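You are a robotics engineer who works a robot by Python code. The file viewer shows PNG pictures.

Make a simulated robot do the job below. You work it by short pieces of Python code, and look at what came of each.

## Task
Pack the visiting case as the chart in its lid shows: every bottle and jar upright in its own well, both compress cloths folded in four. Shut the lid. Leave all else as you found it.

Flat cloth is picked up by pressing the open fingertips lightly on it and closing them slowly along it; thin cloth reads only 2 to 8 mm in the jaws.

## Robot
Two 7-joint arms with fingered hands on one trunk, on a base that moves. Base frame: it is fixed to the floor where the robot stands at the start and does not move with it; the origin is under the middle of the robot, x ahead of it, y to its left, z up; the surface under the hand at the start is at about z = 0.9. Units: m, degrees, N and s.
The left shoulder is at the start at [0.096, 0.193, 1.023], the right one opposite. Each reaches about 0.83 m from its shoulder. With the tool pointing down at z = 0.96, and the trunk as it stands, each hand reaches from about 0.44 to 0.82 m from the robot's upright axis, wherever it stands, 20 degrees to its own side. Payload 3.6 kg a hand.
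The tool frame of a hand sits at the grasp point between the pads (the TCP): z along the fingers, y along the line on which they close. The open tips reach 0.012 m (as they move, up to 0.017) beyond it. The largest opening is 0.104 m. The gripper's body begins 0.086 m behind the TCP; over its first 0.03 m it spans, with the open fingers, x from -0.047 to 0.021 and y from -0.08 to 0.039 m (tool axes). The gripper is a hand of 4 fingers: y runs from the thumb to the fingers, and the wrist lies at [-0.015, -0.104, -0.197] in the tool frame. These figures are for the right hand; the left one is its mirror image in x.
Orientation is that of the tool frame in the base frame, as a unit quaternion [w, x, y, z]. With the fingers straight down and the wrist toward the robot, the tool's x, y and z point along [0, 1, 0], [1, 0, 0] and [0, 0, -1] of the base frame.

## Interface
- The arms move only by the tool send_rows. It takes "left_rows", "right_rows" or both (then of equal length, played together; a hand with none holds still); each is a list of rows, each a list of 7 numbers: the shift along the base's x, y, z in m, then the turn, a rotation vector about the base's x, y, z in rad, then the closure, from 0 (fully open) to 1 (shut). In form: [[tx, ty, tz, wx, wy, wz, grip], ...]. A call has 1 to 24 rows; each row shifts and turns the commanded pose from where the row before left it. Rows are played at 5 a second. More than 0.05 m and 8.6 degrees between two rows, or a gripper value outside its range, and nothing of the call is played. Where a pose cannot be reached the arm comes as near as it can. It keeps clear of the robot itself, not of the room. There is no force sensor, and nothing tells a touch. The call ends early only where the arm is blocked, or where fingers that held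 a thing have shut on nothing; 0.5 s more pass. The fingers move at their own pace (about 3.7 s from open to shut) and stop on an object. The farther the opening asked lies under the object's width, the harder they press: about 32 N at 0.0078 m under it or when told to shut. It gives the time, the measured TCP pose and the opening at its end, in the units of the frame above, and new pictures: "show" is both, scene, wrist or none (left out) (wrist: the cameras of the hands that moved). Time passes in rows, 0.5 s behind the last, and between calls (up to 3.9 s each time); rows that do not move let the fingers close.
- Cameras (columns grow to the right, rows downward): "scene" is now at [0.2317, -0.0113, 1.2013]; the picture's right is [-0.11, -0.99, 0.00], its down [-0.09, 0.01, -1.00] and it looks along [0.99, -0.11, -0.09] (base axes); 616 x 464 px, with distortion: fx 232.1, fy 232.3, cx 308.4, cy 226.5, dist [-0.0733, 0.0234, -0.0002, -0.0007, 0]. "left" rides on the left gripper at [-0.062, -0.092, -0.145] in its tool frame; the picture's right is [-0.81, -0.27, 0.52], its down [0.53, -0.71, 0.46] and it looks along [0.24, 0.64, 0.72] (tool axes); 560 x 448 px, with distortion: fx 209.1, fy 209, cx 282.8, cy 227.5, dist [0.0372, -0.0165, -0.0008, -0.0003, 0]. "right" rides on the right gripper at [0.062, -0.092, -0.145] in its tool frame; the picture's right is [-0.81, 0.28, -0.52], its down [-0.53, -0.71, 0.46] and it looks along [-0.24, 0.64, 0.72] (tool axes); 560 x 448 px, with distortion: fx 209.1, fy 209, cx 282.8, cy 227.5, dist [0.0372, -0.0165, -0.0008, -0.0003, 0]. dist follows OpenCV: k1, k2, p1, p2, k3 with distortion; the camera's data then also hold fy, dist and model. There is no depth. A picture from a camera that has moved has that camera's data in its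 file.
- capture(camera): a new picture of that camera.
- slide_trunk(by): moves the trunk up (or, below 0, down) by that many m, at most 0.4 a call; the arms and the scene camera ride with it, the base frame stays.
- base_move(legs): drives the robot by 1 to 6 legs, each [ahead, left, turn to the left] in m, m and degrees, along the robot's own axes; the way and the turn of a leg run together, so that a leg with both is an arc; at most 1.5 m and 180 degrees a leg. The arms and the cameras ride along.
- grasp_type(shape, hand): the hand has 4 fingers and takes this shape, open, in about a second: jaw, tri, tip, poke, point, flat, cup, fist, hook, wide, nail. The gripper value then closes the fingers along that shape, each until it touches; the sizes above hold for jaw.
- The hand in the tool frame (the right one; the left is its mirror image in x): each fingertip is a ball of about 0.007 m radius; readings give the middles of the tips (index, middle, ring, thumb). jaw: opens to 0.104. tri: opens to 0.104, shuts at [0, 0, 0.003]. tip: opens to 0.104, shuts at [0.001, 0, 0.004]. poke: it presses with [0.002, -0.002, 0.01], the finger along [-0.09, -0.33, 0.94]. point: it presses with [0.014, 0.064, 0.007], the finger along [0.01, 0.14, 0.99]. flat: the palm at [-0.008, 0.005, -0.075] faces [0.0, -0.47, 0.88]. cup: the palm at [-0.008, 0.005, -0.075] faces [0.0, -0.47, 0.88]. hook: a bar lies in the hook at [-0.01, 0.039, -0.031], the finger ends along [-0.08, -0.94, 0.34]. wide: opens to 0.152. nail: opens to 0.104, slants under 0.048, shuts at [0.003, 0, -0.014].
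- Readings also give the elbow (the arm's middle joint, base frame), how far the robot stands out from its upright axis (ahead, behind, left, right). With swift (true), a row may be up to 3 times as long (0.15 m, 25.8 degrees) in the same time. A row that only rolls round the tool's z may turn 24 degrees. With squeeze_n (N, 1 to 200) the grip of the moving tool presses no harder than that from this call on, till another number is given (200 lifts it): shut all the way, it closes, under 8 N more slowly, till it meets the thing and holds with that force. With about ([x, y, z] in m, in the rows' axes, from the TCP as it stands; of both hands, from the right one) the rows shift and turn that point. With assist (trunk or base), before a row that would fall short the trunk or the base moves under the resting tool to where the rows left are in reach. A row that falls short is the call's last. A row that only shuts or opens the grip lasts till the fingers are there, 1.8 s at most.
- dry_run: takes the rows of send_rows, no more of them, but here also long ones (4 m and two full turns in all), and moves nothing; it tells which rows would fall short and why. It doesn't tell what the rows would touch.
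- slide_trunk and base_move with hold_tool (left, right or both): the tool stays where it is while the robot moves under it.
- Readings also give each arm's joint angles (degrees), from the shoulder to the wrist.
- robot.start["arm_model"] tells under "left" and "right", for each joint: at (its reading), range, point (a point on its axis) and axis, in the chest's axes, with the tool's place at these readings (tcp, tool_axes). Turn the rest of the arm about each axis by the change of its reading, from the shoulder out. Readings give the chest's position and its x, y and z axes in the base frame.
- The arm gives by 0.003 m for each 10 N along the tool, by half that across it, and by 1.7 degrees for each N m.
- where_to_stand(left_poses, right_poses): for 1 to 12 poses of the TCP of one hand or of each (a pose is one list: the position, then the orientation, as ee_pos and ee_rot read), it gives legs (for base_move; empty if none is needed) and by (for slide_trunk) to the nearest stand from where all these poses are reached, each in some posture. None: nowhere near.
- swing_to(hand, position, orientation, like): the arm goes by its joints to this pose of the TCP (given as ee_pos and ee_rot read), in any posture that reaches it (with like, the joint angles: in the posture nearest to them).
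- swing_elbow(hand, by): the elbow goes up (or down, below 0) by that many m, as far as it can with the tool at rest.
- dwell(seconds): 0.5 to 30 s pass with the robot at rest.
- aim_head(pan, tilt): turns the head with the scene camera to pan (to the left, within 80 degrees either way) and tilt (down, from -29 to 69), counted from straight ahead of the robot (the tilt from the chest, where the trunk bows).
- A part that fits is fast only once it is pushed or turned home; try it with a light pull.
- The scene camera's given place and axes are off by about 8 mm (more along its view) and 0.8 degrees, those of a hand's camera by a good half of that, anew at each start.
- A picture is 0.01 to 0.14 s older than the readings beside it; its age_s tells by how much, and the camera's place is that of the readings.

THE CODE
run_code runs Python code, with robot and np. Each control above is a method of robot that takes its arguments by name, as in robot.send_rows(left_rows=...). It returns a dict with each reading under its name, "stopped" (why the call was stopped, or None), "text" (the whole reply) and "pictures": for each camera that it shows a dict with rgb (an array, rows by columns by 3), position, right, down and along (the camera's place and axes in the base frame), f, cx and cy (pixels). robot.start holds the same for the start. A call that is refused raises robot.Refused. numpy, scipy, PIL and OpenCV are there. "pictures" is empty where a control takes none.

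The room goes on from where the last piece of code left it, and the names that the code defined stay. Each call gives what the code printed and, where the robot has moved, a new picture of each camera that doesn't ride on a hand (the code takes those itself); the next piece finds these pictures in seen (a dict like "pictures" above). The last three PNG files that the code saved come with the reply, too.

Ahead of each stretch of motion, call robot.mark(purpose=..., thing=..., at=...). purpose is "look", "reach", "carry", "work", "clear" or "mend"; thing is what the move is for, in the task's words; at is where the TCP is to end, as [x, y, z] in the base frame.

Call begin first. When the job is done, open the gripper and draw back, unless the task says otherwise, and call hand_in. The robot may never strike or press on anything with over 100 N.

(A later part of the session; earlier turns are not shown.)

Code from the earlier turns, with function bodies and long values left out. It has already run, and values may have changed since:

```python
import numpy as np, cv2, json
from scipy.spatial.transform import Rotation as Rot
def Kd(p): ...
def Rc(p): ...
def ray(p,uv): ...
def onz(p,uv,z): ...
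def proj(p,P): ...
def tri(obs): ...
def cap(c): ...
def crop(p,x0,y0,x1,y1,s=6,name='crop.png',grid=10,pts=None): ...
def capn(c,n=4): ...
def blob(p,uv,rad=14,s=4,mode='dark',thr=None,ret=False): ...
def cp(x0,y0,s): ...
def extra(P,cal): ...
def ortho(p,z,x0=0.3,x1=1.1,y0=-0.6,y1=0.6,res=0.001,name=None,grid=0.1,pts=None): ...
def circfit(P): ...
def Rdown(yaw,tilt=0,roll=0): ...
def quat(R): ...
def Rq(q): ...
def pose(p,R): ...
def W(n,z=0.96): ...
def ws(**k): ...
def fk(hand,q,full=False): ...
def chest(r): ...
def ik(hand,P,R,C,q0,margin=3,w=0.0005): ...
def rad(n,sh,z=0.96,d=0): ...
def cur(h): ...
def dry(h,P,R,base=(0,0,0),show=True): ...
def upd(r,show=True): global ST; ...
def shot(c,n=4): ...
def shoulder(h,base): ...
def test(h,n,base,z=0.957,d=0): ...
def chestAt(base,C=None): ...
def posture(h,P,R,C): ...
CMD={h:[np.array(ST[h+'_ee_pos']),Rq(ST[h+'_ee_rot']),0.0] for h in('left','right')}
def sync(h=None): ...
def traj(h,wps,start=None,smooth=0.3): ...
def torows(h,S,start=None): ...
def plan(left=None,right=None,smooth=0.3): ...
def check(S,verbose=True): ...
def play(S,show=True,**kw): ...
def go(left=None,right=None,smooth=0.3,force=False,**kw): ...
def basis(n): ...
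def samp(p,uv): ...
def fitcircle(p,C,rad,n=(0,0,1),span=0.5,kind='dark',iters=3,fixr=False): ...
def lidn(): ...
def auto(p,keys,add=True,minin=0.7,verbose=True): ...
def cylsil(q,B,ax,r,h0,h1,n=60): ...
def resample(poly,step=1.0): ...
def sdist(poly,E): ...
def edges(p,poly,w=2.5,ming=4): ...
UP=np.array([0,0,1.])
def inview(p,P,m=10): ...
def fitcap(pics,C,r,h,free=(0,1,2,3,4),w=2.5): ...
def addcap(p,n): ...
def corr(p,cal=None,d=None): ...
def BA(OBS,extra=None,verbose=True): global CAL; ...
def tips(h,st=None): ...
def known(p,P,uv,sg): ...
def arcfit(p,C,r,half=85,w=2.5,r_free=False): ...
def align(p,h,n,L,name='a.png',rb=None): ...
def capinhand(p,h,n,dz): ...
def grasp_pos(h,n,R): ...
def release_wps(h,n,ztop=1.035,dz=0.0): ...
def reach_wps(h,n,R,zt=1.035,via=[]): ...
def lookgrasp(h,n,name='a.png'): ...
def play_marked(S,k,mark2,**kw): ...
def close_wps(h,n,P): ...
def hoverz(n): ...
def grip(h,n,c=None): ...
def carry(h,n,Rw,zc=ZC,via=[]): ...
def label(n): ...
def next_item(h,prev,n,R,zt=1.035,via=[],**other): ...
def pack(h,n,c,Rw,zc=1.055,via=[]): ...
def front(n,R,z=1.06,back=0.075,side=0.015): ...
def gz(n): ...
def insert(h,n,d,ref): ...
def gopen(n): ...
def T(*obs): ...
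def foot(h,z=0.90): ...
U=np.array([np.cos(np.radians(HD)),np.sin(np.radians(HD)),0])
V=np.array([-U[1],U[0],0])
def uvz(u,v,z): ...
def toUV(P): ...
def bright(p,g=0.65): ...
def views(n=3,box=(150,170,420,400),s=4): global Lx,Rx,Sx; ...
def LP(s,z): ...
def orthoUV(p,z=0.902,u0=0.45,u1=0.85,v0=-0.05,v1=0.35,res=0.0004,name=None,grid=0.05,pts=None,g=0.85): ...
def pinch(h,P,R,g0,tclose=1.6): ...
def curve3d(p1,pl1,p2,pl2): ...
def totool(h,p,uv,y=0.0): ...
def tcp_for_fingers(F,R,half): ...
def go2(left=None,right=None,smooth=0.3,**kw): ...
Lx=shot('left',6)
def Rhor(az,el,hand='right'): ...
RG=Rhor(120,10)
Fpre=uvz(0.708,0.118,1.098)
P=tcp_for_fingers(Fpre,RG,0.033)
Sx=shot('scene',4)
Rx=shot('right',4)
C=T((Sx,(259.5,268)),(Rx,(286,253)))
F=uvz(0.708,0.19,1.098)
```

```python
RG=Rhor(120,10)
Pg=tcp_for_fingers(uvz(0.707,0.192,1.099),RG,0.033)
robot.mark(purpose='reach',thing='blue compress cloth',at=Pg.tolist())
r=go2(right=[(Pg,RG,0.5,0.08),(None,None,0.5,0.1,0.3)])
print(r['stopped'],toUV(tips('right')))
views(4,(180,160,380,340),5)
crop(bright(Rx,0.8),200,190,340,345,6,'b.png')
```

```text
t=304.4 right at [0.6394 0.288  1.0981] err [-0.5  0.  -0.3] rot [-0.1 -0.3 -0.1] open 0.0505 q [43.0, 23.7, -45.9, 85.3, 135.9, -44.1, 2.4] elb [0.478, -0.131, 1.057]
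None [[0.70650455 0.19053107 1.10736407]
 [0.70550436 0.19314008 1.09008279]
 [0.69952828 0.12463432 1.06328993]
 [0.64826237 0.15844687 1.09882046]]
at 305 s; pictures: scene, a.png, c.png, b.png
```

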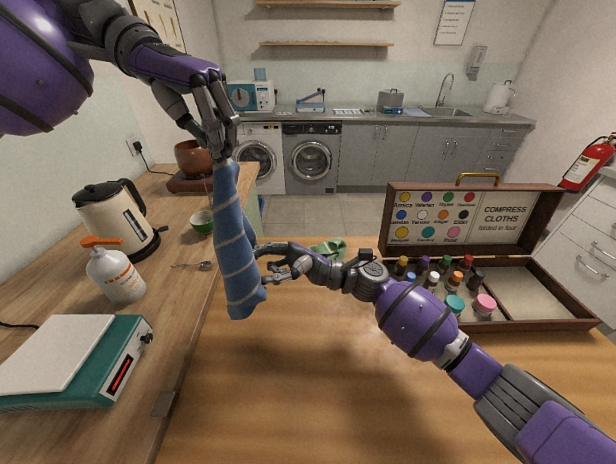

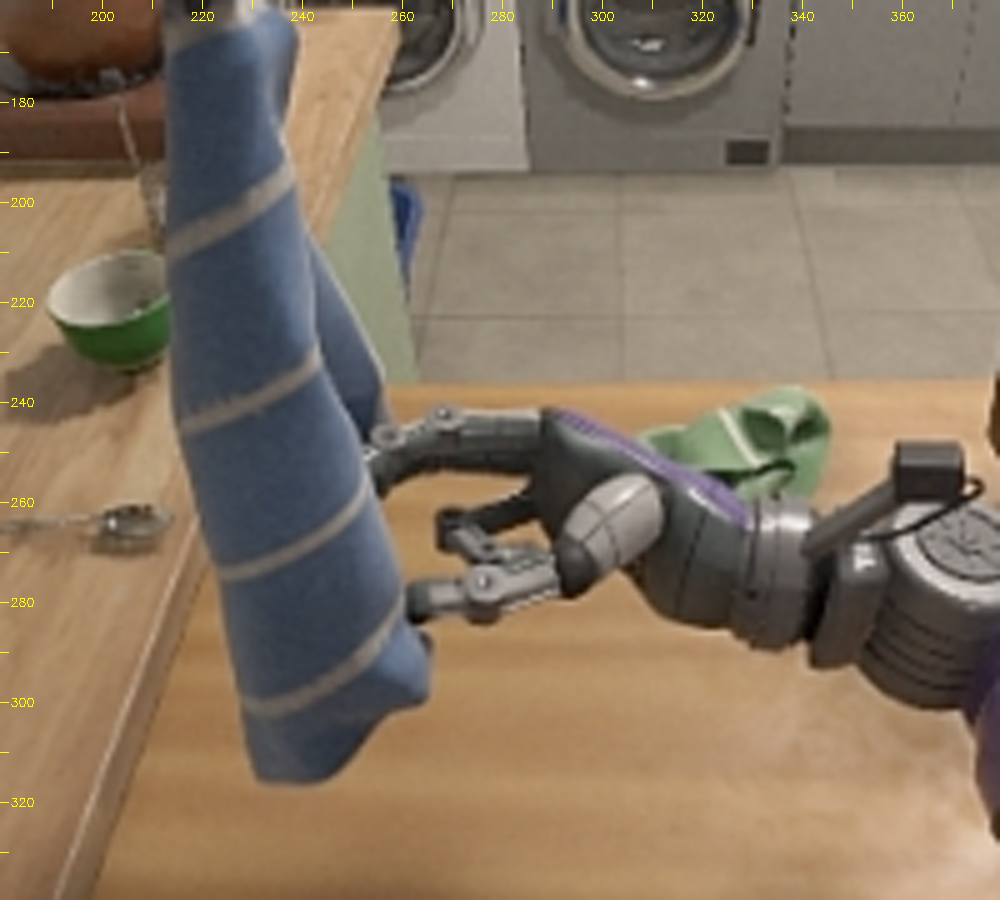

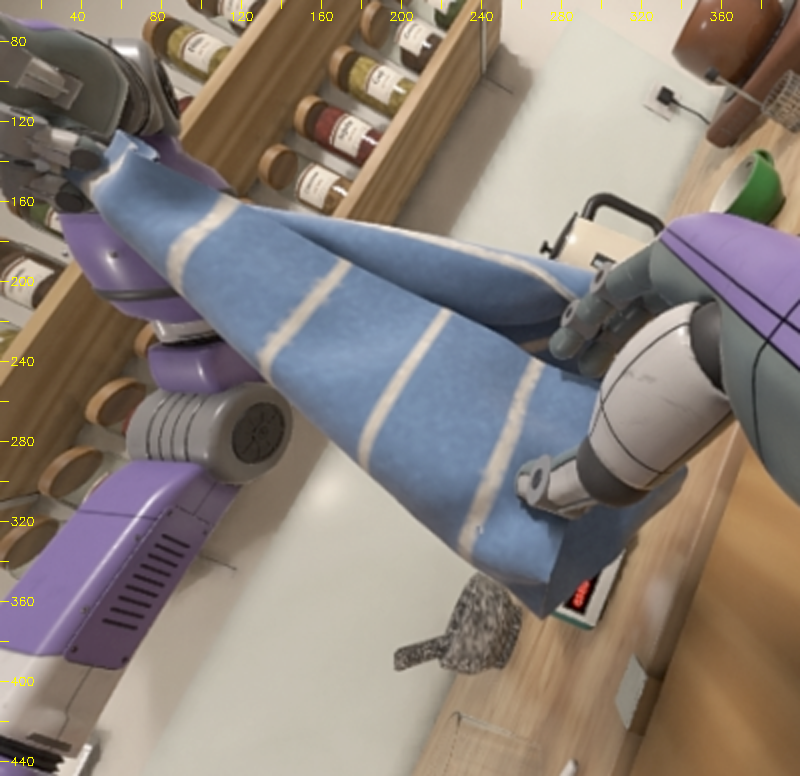

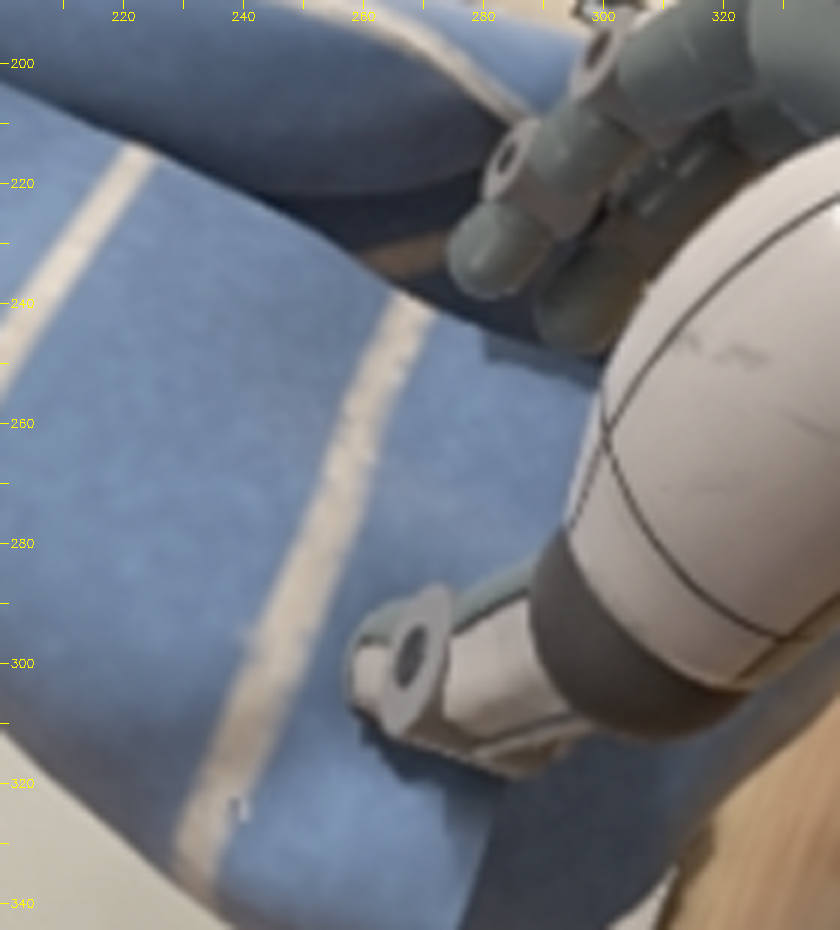

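```python
crop(bright(Sx,0.8),215,215,295,320,10,'a.png',pts=proj(corr(Sx),tips('right')))
# stripe 5 and 4 along the near flap
for a in [(268,240),(262,252),(255,272),(248,294),(240,312),(234,330),(224,214),(212,230)]:
    o,d=ray(corr(Rx),a) if isinstance(ray(corr(Rx),a),tuple) else (corr(Rx)['position'],ray(corr(Rx),a))
    ts=np.array([0.15,0.17,0.19,0.21,0.23])
    Ps=o+ts[:,None]*d/np.linalg.norm(d)
    print(a,[ (tuple(toUV(P).round(3)),tuple(proj(corr(Sx),P[None])[0].round(0))) for P in Ps])
```

```text
(268, 240) [((np.float64(0.688), np.float64(0.141), np.float64(1.12)), (np.float64(275.0), np.float64(256.0))), ((np.float64(0.69), np.float64(0.161), np.float64(1.118)), (np.float64(265.0), np.float64(255.0))), ((np.float64(0.692), np.float64(0.181), np.float64(1.117)), (np.float64(254.0), np.float64(255.0))), ((np.float64(0.694), np.float64(0.2), np.float64(1.115)), (np.float64(244.0), np.float64(255.0))), ((np.float64(0.696), np.float64(0.22), np.float64(1.113)), (np.float64(235.0), np.float64(255.0)))]
(262, 252) [((np.float64(0.678), np.float64(0.142), np.float64(1.12)), (np.float64(274.0), np.float64(259.0))), ((np.float64(0.679), np.float64(0.161), np.float64(1.118)), (np.float64(263.0), np.float64(260.0))), ((np.float64(0.68), np.float64(0.181), np.float64(1.117)), (np.float64(253.0), np.float64(260.0))), ((np.float64(0.681), np.float64(0.201), np.float64(1.115)), (np.float64(243.0), np.float64(260.0))), ((np.float64(0.681), np.float64(0.221), np.float64(1.113)), (np.float64(232.0), np.float64(261.0)))]
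(255, 272) [((np.float64(0.664), np.float64(0.141), np.float64(1.118)), (np.float64(273.0), np.float64(266.0))), ((np.float64(0.663), np.float64(0.161), np.float64(1.116)), (np.float64(262.0), np.float64(267.0))), ((np.float64(0.661), np.float64(0.181), np.float64(1.114)), (np.float64(252.0), np.float64(268.0))), ((np.float64(0.66), np.float64(0.201), np.float64(1.112)), (np.float64(241.0), np.float64(269.0))), ((np.float64(0.659), np.float64(0.221), np.float64(1.11)), (np.float64(230.0), np.float64(271.0)))]
(248, 294) [((np.float64(0.649), np.float64(0.139), np.float64(1.116)), (np.float64(274.0), np.float64(273.0))), ((np.float64(0.646), np.float64(0.159), np.float64(1.114)), (np.float64(263.0), np.float64(275.0))), ((np.float64(0.643), np.float64(0.179), np.float64(1.112)), (np.float64(251.0), np.float64(277.0))), ((np.float64(0.64), np.float64(0.198), np.float64(1.11)), (np.float64(240.0), np.float64(280.0))), ((np.float64(0.636), np.float64(0.218), np.float64(1.107)), (np.float64(229.0), np.float64(282.0)))]
(240, 312) [((np.float64(0.637), np.float64(0.137), np.float64(1.116)), (np.float64(274.0), np.float64(278.0))), ((np.float64(0.633), np.float64(0.156), np.float64(1.114)), (np.float64(263.0), np.float64(281.0))), ((np.float64(0.628), np.float64(0.176), np.float64(1.112)), (np.float64(252.0), np.float64(284.0))), ((np.float64(0.623), np.float64(0.195), np.float64(1.109)), (np.float64(240.0), np.float64(287.0))), ((np.float64(0.618), np.float64(0.214), np.float64(1.107)), (np.float64(228.0), np.float64(290.0)))]
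(234, 330) [((np.float64(0.627), np.float64(0.134), np.float64(1.115)), (np.float64(276.0), np.float64(283.0))), ((np.float64(0.621), np.float64(0.153), np.float64(1.113)), (np.float64(264.0), np.float64(287.0))), ((np.float64(0.615), np.float64(0.172), np.float64(1.11)), (np.float64(253.0), np.float64(291.0))), ((np.float64(0.609), np.float64(0.191), np.float64(1.108)), (np.float64(241.0), np.float64(295.0))), ((np.float64(0.603), np.float64(0.21), np.float64(1.105)), (np.float64(229.0), np.float64(299.0)))]
(224, 214) [((np.float64(0.69), np.float64(0.14), np.float64(1.155)), (np.float64(274.0), np.float64(241.0))), ((np.float64(0.693), np.float64(0.159), np.float64(1.158)), (np.float64(263.0), np.float64(239.0))), ((np.float64(0.695), np.float64(0.179), np.float64(1.161)), (np.float64(252.0), np.float64(237.0))), ((np.float64(0.697), np.float64(0.199), np.float64(1.164)), (np.float64(241.0), np.float64(235.0))), ((np.float64(0.7), np.float64(0.218), np.float64(1.167)), (np.float64(230.0), np.float64(232.0)))]
(212, 230) [((np.float64(0.677), np.float64(0.14), np.float64(1.157)), (np.float64(273.0), np.float64(245.0))), ((np.float64(0.677), np.float64(0.16), np.float64(1.161)), (np.float64(261.0), np.float64(243.0))), ((np.float64(0.678), np.float64(0.18), np.float64(1.164)), (np.float64(250.0), np.float64(242.0))), ((np.float64(0.679), np.float64(0.199), np.float64(1.167)), (np.float64(238.0), np.float64(240.0))), ((np.float64(0.679), np.float64(0.219), np.float64(1.17)), (np.float64(226.0), np.float64(239.0)))]
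at 305 s; pictures: a.png
```

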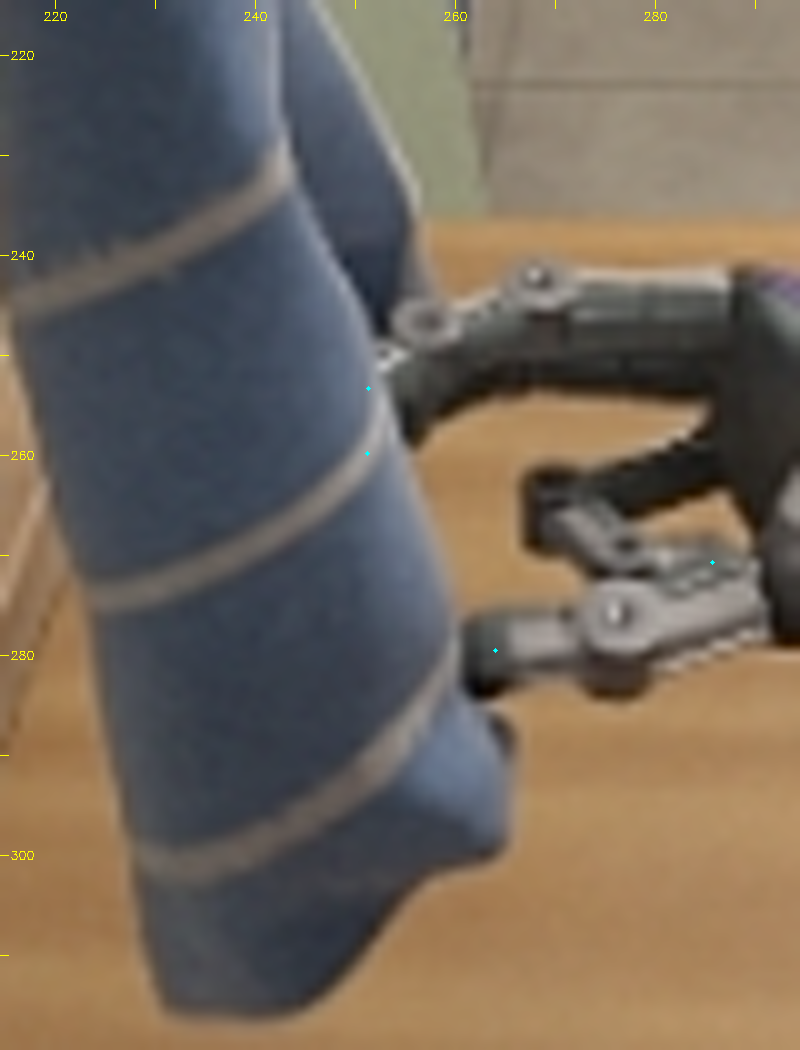

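```python
th=tips('right')[3]
RG2=Rhor(131,10)
P1=th+V*0.003+U*0.004-RG2@np.array([0,-0.033,0.0025])
P2=P1-RG2[:,1]*0.020
robot.mark(purpose='reach',thing='blue compress cloth',at=P2.tolist())
r=go2(right=[(P1,RG2,0.5,0.05,0.5),(P2,RG2,1.0,0.05,1.8),(None,None,1.0,0.1,0.4)])
print(r['stopped'],toUV(tips('right')))
views(4,(180,160,380,340),5)
crop(bright(Rx,0.8),200,190,340,345,6,'b.png')
```

```text
t=309.2 right at [0.6236 0.2815 1.0983] err [-0.8  0.7 -0.1] rot [-0.1  0.3 -0.2] open 0.0021 q [47.6, 22.2, -48.5, 78.4, 139.2, -56.6, 1.8] elb [0.496, -0.119, 1.069]
None [[0.67140118 0.17979217 1.10848222]
 [0.66187782 0.1654372  1.08913331]
 [0.69904486 0.12017284 1.06097376]
 [0.6775153  0.17295377 1.10013333]]
at 310 s; pictures: scene, a.png, c.png, b.png
```

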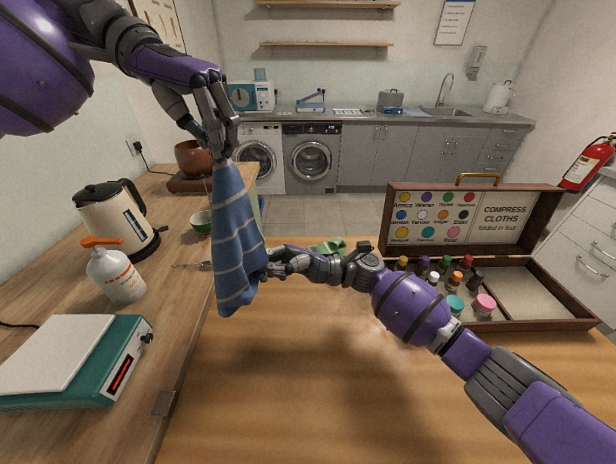

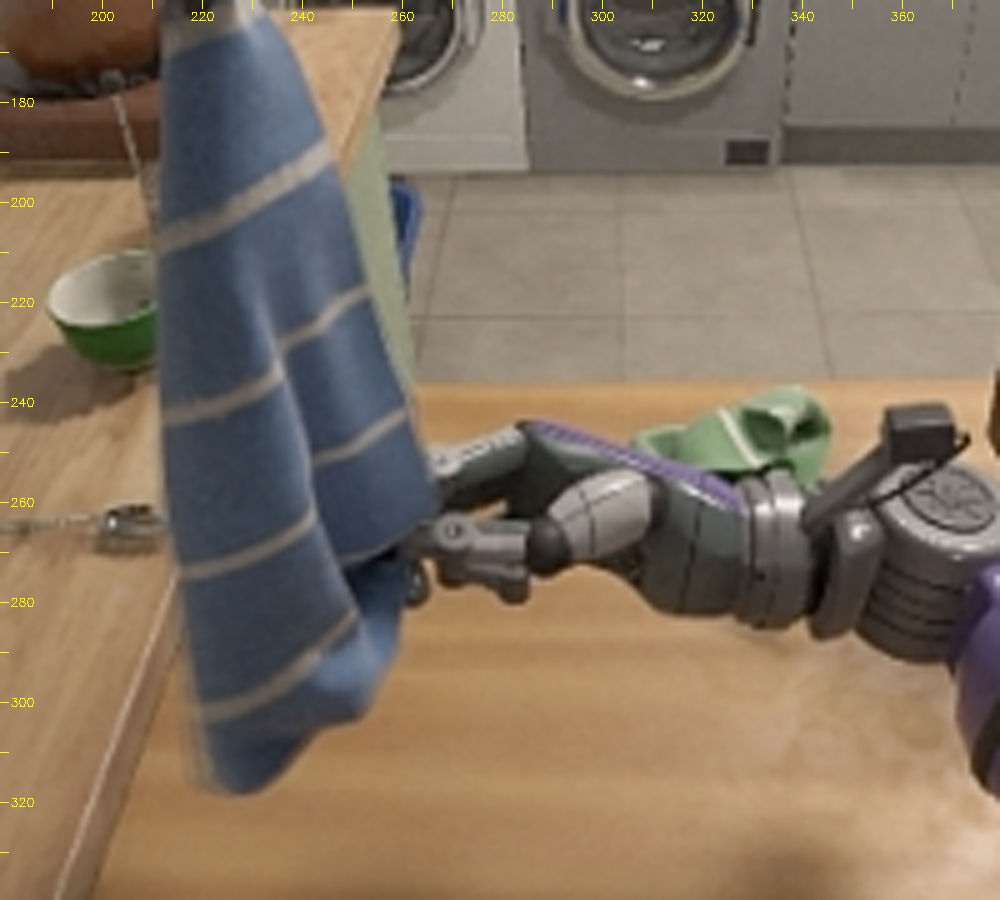

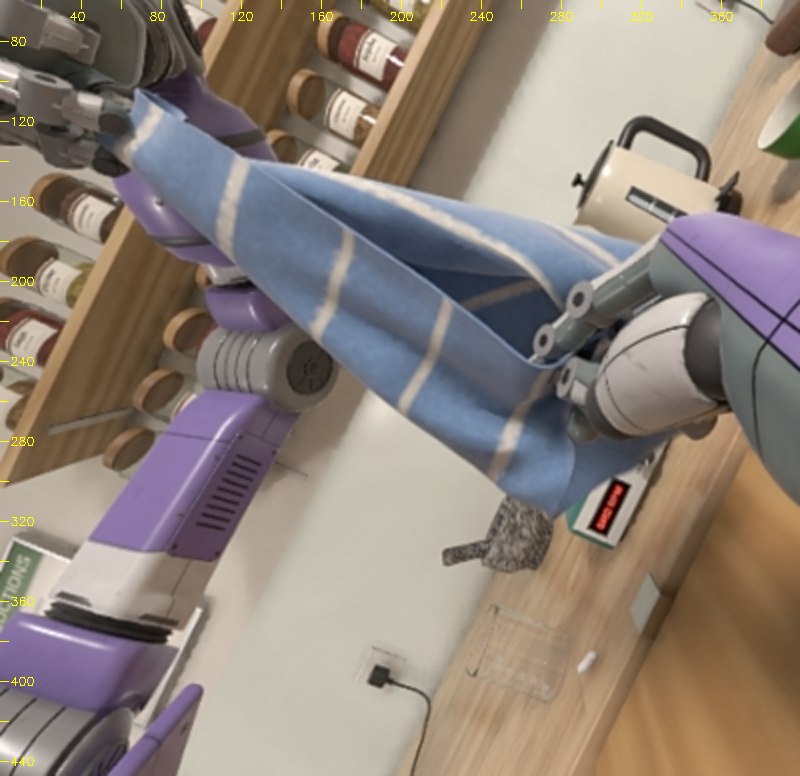

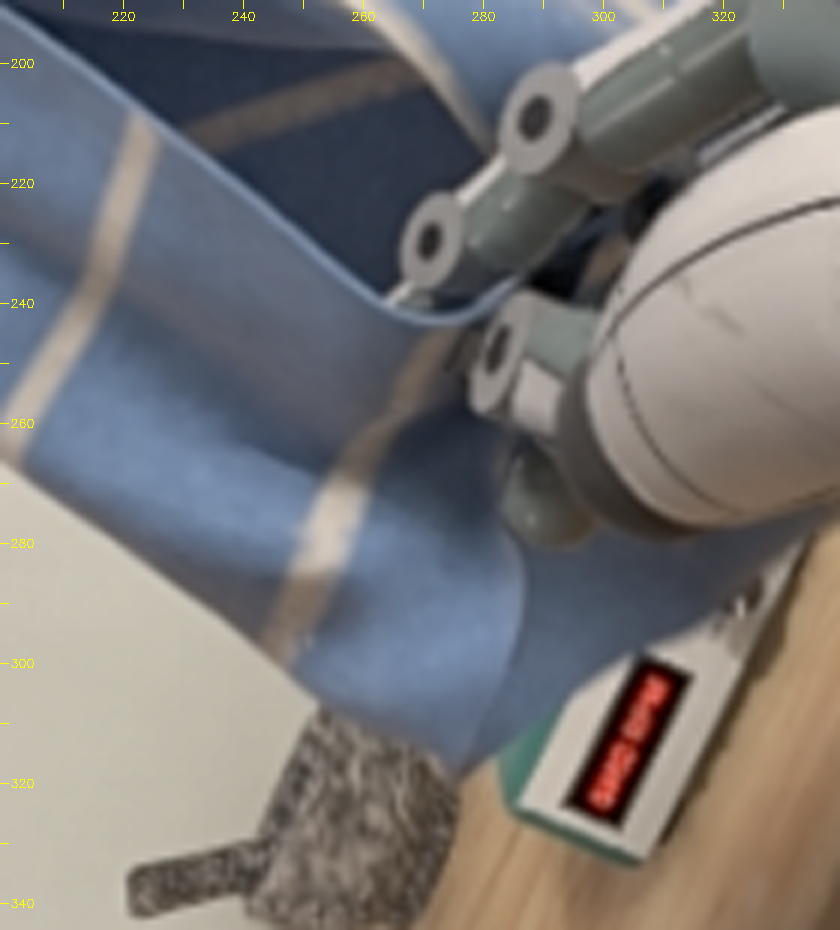

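```python
from scipy.spatial.transform import Slerp
def slerp(Ra,Rb,t): return Slerp([0,1],Rot.from_matrix([Ra,Rb]))(t).as_matrix()
A0=CMD['left'][0].copy(); RA0=CMD['left'][1].copy(); C0=CMD['right'][0].copy(); RC0=CMD['right'][1].copy()
A1=uvz(0.66,0.20,1.20); RA1=Rdown(-72,15); RC1=Rdown(35,10)
d0=toUV(C0)-toUV(A0); print(d0,np.linalg.norm(d0))
WL=[];WR=[]
for t in [0.25,0.5,0.75,1.0]:
    A_=A0+(A1-A0)*t
    th_=np.radians(7+83*t); L_=0.222-0.014*min(1,t*2)
    C_=A_+(-V*np.sin(th_)-UP*np.cos(th_))*L_+U*d0[0]*(1-t)
    WL.append((A_,slerp(RA0,RA1,t),1.0,1.0,0.9)); WR.append((C_,slerp(RC0,RC1,t),1.0,1.0,0.9))
    print(toUV(A_).round(3),toUV(C_).round(3))
S=plan(WL,WR); print(len(S['left']),check(S))
```

```text
[-0.01631117 -0.03188247 -0.22661366] 0.22942601858205888
[0.675 0.2   1.294] [0.663 0.1   1.103]
[0.67  0.2   1.262] [0.662 0.044 1.125]
[0.665 0.2   1.231] [0.661 0.005 1.158]
[0.66 0.2  1.2 ] [ 0.66  -0.008  1.2  ]
20 True
at 315 s; pictures: scene
```

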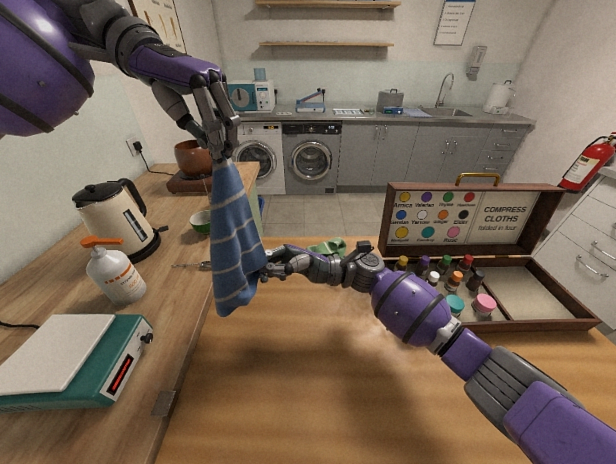

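```python
robot.mark(purpose='work',thing='blue compress cloth',at=WR[-1][0].tolist())
r=go2(left=WL,right=WR)
print(r['stopped'])
views(4,(170,150,420,400),4)
```

```text
t=319.2 left at [0.6153 0.3104 1.1998] err [ 0.1 -1.2 -0.2] rot [-0.1  0.  -0. ] open 0.0 q [96.2, 61.9, -71.1, 110.7, 122.6, -60.9, -37.4] elb [0.347, 0.612, 1.291]
t=319.2 right at [0.6504 0.1069 1.1999] err [-1.   0.2 -0.1] rot [0.1 0.1 0. ] open 0.0 q [93.6, 54.9, -62.6, 136.4, 63.9, -80.2, 54.5] elb [0.529, -0.258, 1.283]
None
at 320 s; pictures: scene, a.png, b.png, c.png
```

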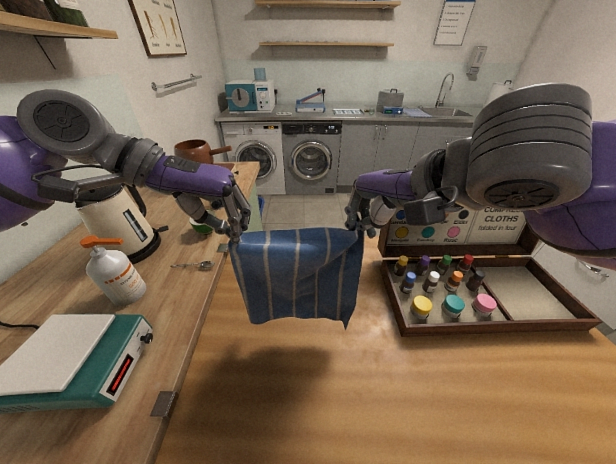

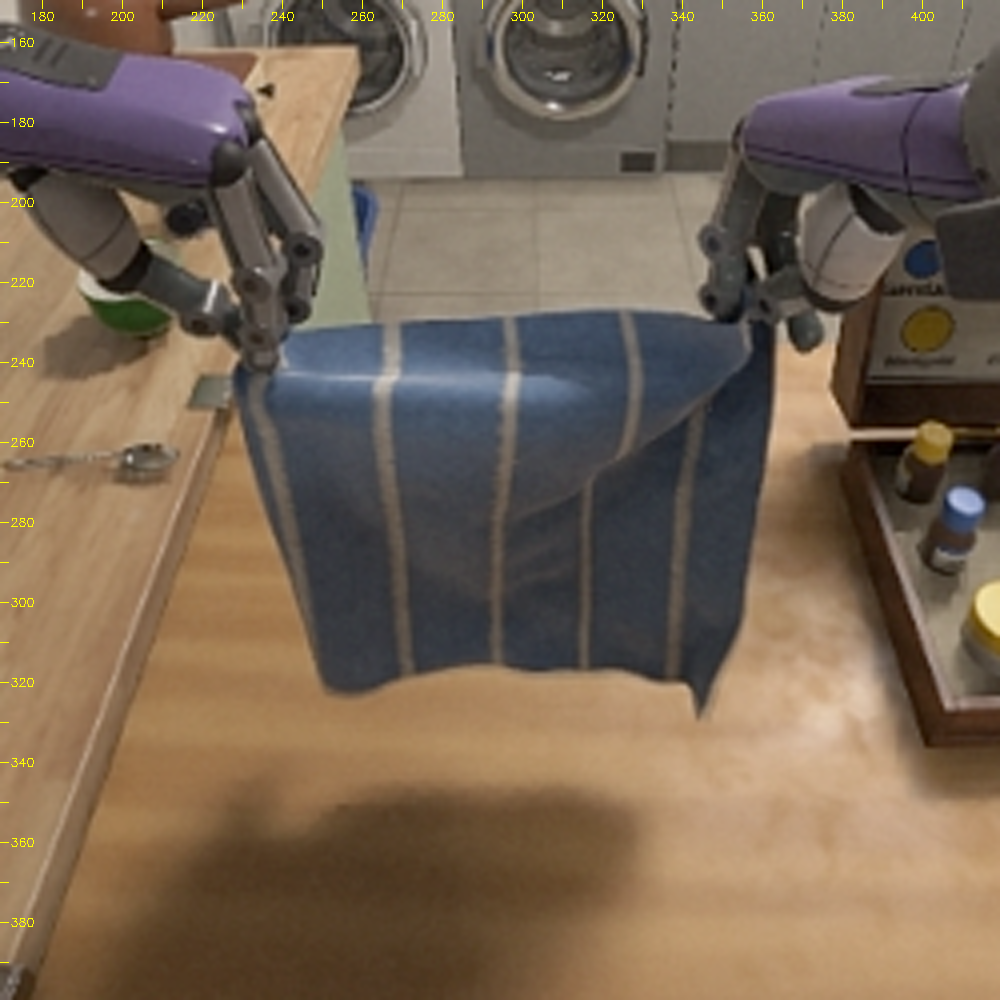

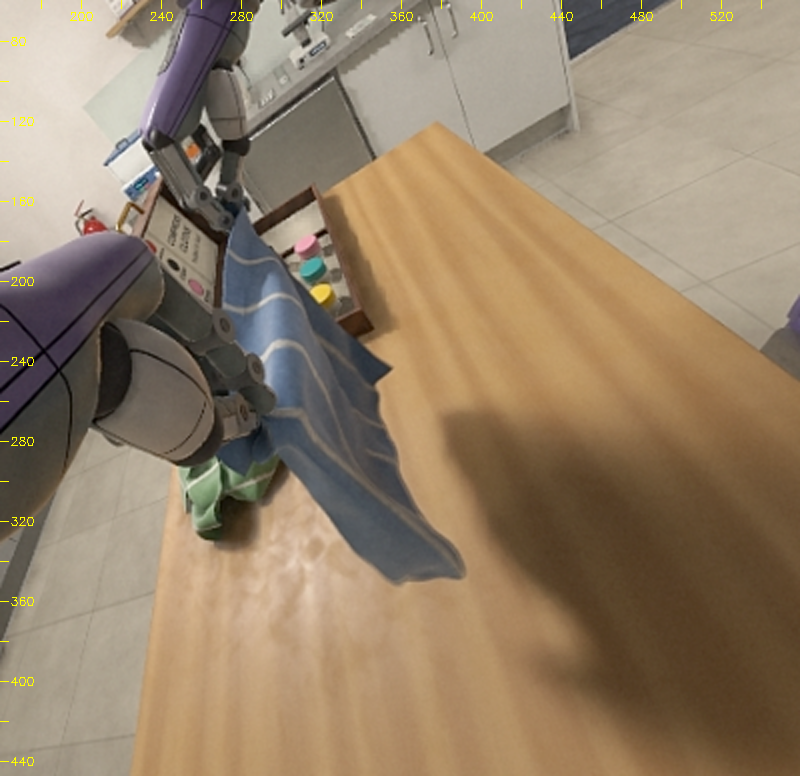

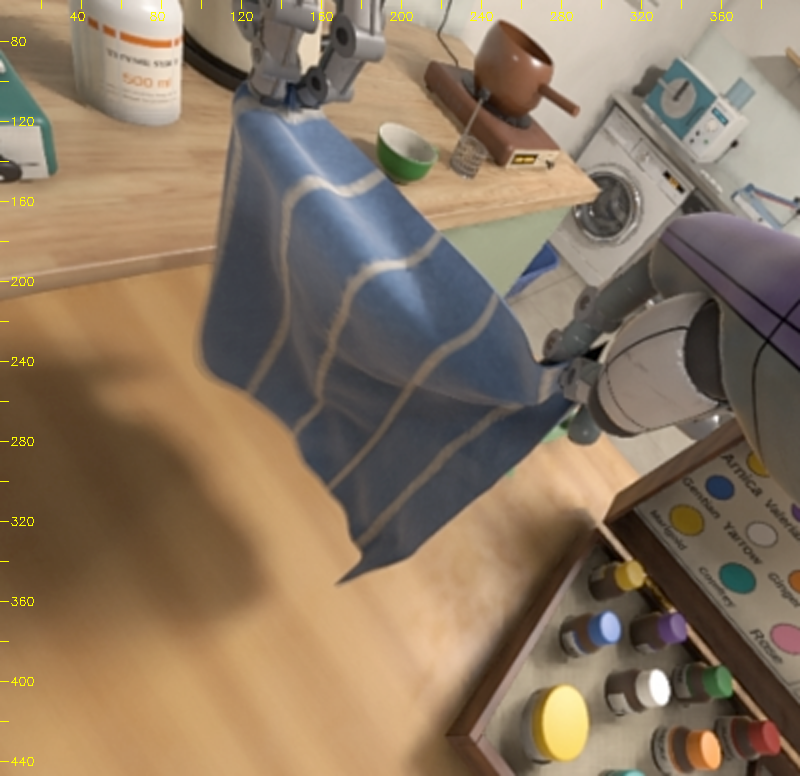

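```python
crop(bright(Sx,0.7),215,215,385,340,6,'a.png')
crop(bright(Lx,0.7),250,155,410,365,5,'b.png')
crop(bright(Rx,0.7),85,85,310,365,4,'c.png')
B=T((Sx,(344.5,329.5)),(Lx,(356,243.5)),(Rx,(167.5,351.5))); print(toUV(B))
```

```text
[0.611  0.1099 0.968 ] [[0.4, -0.5], [1.5, 0.1], [1.3, -1.1]]
[0.6208242  0.00212613 0.96802809]
at 320 s; pictures: a.png, b.png, c.png
```

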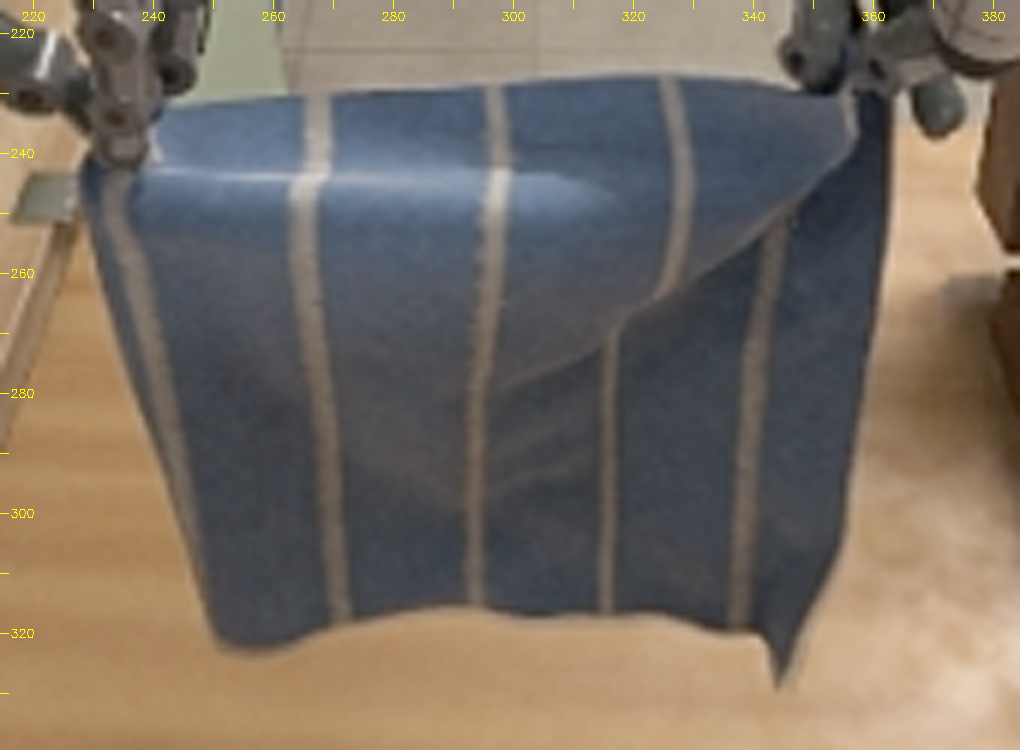

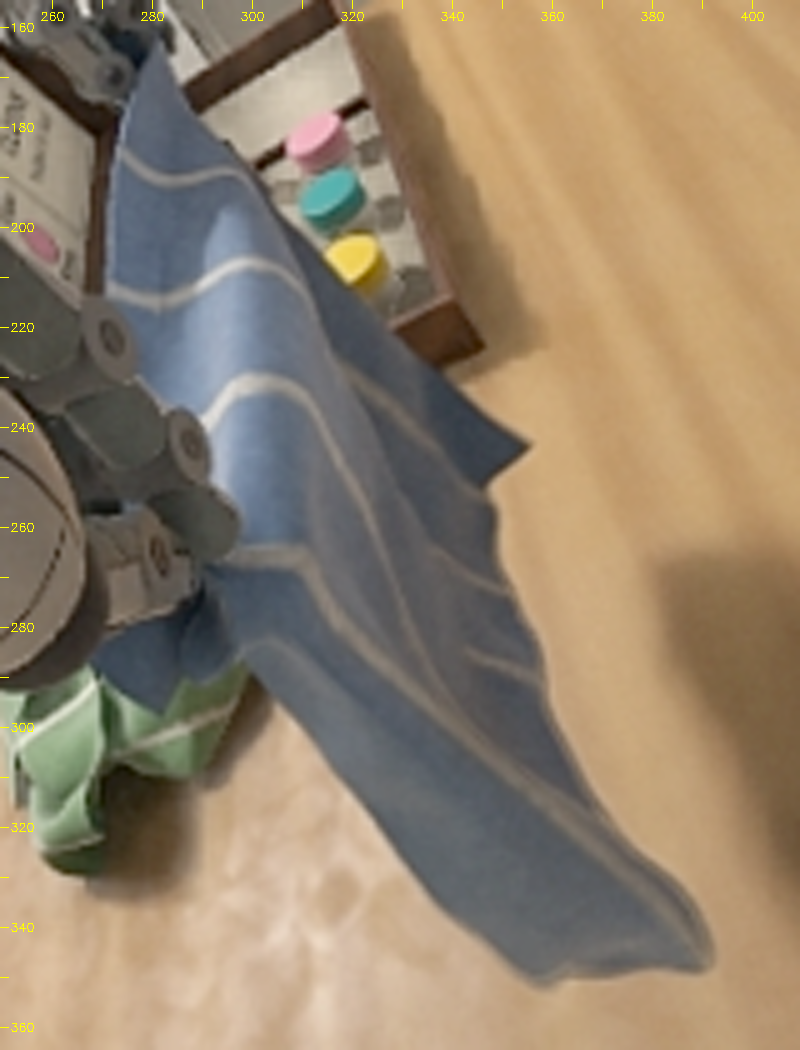

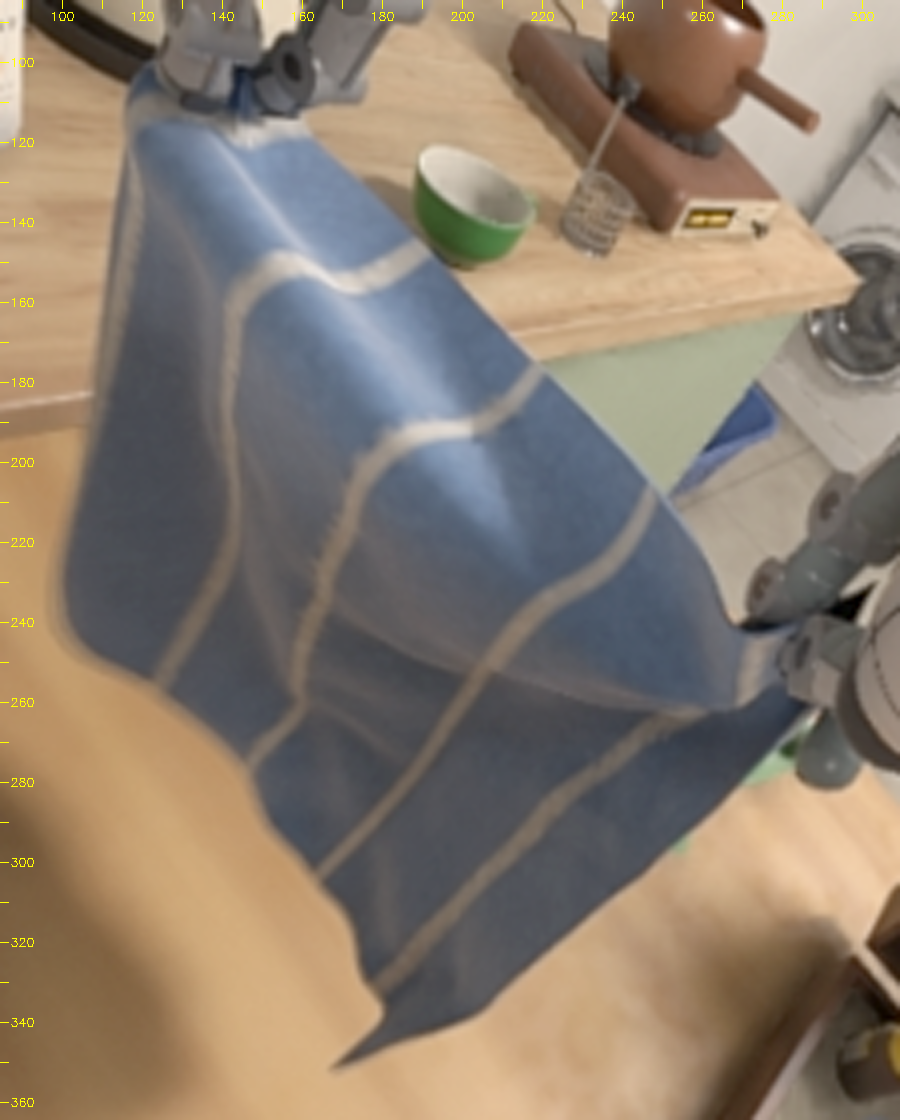

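```python
S1=T((Sx,(251,322)),(Lx,(392,348)),(Rx,(99,243))); print('stripe1 bottom',toUV(S1))
S2=T((Sx,(271.5,318.5)),(Rx,(123.5,256.5))); print('stripe2',toUV(S2))
S3=T((Sx,(294,315.5)),(Rx,(146.5,277.5)),(Lx,(357,291))); print('stripe3',toUV(S3))
S4=T((Sx,(315.5,317)),(Rx,(164,303.5)),(Lx,(351,273))); print('stripe4',toUV(S4))
S5=T((Sx,(338,320)),(Rx,(178,332)),(Lx,(348,254))); print('stripe5',toUV(S5))
o=corr(Lx)['position']; rr=ray(corr(Lx),(358,352)); d=rr[1] if isinstance(rr,tuple) else rr; d=d/np.linalg.norm(d)
for t in np.arange(0.34,0.44,0.01):
    P=o+d*t; print(toUV(P).round(3),np.linalg.norm(P-S1).round(3),proj(corr(Sx),P[None]).round(0),proj(corr(Rx),P[None]).round(0))
for nm,a,b in [('top2',(267,230),(190,146)),('top3',(297,228.5),(219,176)),('top4',(325.5,227),(247,208))]:
    print(nm,toUV(T((Sx,a),(Rx,b))))
print(toUV(tips('left')),toUV(tips('right')))
```

```text
[0.5918 0.3072 0.9608] [[1.1, 2.7], [-3.0, -0.4], [-0.6, -2.8]]
stripe1 bottom [0.63619229 0.19972752 0.96083057]
[0.6113 0.2688 0.9634] [[0.2, 0.3], [0.2, -0.4]]
stripe2 [0.64867066 0.15852844 0.96336721]
[0.6228 0.2198 0.9726] [[0.5, -0.3], [-0.4, -0.2], [0.3, 0.3]]
stripe3 [0.65147235 0.10835918 0.97263143]
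[0.6326 0.1741 0.9623] [[0.4, -0.2], [0.3, -0.6], [0.6, 0.1]]
stripe4 [0.65317235 0.0616128  0.96228828]
[0.6339 0.1254 0.961 ] [[-0.1, -0.3], [1.1, -0.5], [1.0, -0.0]]
stripe5 [0.64608587 0.01340324 0.96103232]
[0.667 0.213 1.01 ] 0.06 [[245. 299.]] [[120. 208.]]
[0.67  0.21  1.001] 0.054 [[247. 300.]] [[122. 213.]]
[0.673 0.207 0.992] 0.049 [[249. 302.]] [[125. 217.]]
[0.675 0.204 0.983] 0.045 [[252. 303.]] [[127. 222.]]
[0.678 0.201 0.974] 0.044 [[254. 304.]] [[129. 226.]]
[0.681 0.198 0.965] 0.045 [[256. 306.]] [[131. 230.]]
[0.683 0.195 0.956] 0.048 [[258. 307.]] [[133. 233.]]
[0.686 0.191 0.947] 0.053 [[260. 308.]] [[135. 237.]]
[0.689 0.188 0.937] 0.059 [[262. 309.]] [[137. 241.]]
[0.692 0.185 0.928] 0.066 [[264. 310.]] [[139. 244.]]
[0.6474 0.2645 1.1854] [[0.0, -0.0], [-0.0, 0.0]]
top2 [0.68351354 0.14810736 1.18539831]
[0.6493 0.213  1.1942] [[-0.0, -0.1], [-0.1, 0.1]]
top3 [0.67646315 0.09701434 1.19417534]
[0.6498 0.1664 1.202 ] [[0.1, 0.4], [0.5, -0.5]]
top4 [0.66878778 0.05102097 1.20197936]
[[0.65173294 0.19479915 1.19799617]
 [0.66992438 0.19324353 1.19710659]
 [0.6825727  0.2231113  1.2624954 ]
 [0.6605055  0.19922264 1.19972096]] [[ 6.65645269e-01  9.20653230e-03  1.19655633e+00]
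 [ 6.56469668e-01 -2.03740706e-02  1.20348065e+00]
 [ 6.55874682e-01 -3.81675460e-02  1.26415790e+00]
 [ 6.70989430e-01 -1.39537216e-04  1.20704017e+00]]
at 320 s; pictures: none, as the robot has not moved
```

```python
robot.mark(purpose='carry',thing='blue compress cloth',at=uvz(0.58,-0.008,1.2).tolist())
r=robot.base_move(legs=[[-0.08,0,0]]); upd(r,True); sync()
print(r['text'][:600])
print(toUV(CMD['left'][0]),toUV(CMD['right'][0]),CMD['left'][2],CMD['right'][2])
sp=0.212
def both(pts,RL,RR,sp=0.212,g=1.0):
    WL=[];WR=[]
    for i,(u,v,z,tm) in enumerate(pts):
        rl=RL[i] if isinstance(RL,list) else RL; rr=RR[i] if isinstance(RR,list) else RR
        s=sp[i] if isinstance(sp,list) else sp
        WL.append((uvz(u,v+s/2,z),rl,g,1.0,tm)); WR.append((uvz(u,v-s/2,z),rr,g,1.0,tm))
    return WL,WR
pts=[(0.57,0.165,1.150,1.2),(0.575,0.13,1.130,0.7),(0.615,0.095,1.105,0.8),(0.69,0.088,1.05,0.9),(0.755,0.088,0.99,0.9)]
WL,WR=both(pts,Rdown(-65,10),Rdown(40,10))
S=plan(WL,WR); print(len(S['left']),check(S))
```

```text
t 322.2 stopped: None
left [0.5379, 0.297, 1.1995] [0.13, 0.979, 0.155, 0.019] open 0.0 q [96.2, 61.9, -71.1, 110.7, 122.6, -60.9, -37.4] elb [0.269, 0.598, 1.291]
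right [0.5735, 0.0936, 1.1995] [0.04, 0.46, 0.884, 0.079] open 0.0 q [93.5, 55.0, -62.6, 136.5, 63.6, -80.0, 54.5] elb [0.451, -0.272, 1.282]
time: 322.2
left_ee_pos: [0.5379, 0.297, 1.1995]
left_ee_rot: [0.13, 0.979, 0.155, 0.019]
left_opening: 0.0
left_shape: tri
left_fingertips: [[-0.0086, 0.0023, 0.0025], [0.0092, 0.006, 0.0044], [0.0258, -0.0038, -0.066], [0.0007, -0.0003, 0.0]]
left_joint angles: [96.2, 61.9, -71.1, 110.7, 122.6, -60.9, -37.4]
left_elbow: [0.269, 0.598, 1.291]
right_ee_pos: [0.5735, 0.0936, 1.1995]
right_ee_rot: [0.04, 0.46, 0.884, 0.079]
right_opening: 0.0
right_shape: tri
right_fingertips: [[0.0125, 0.0123, 0.0056], [-0.0104, -0.007, -0.0049], [-0.0261, -0.0044, -0.0661], [0.0018, 0.015, -0.0046]]
right_join
[0.5813016  0.19908255 1.1995    ] [ 0.58104072 -0.00740922  1.1995    ] 1.0 1.0
24 True
at 322 s; pictures: scene
```

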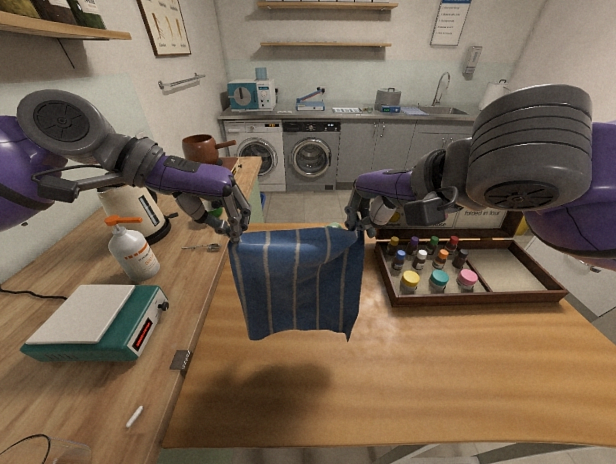

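```python
robot.mark(purpose='work',thing='blue compress cloth',at=WR[-1][0].tolist())
r=go2(left=WL,right=WR)
print(r['stopped'])
views(4,(170,170,420,400),4)
```

```text
t=327.8 left at [0.7084 0.3216 0.9906] err [-1.4 -0.6  0.6] rot [ 0.  -0.1 -0.2] open 0.0 q [81.1, 32.4, -75.6, 58.3, 115.7, -57.4, -65.5] elb [0.381, 0.497, 1.206]
t=327.8 right at [0.7455 0.1137 0.9903] err [-1.2  0.3  0.3] rot [-0.1  0.  -0.3] open 0.0 q [76.3, 41.5, -76.8, 90.4, 52.4, -42.3, 26.4] elb [0.472, -0.212, 1.195]
None
at 328 s; pictures: scene, a.png, b.png, c.png
```

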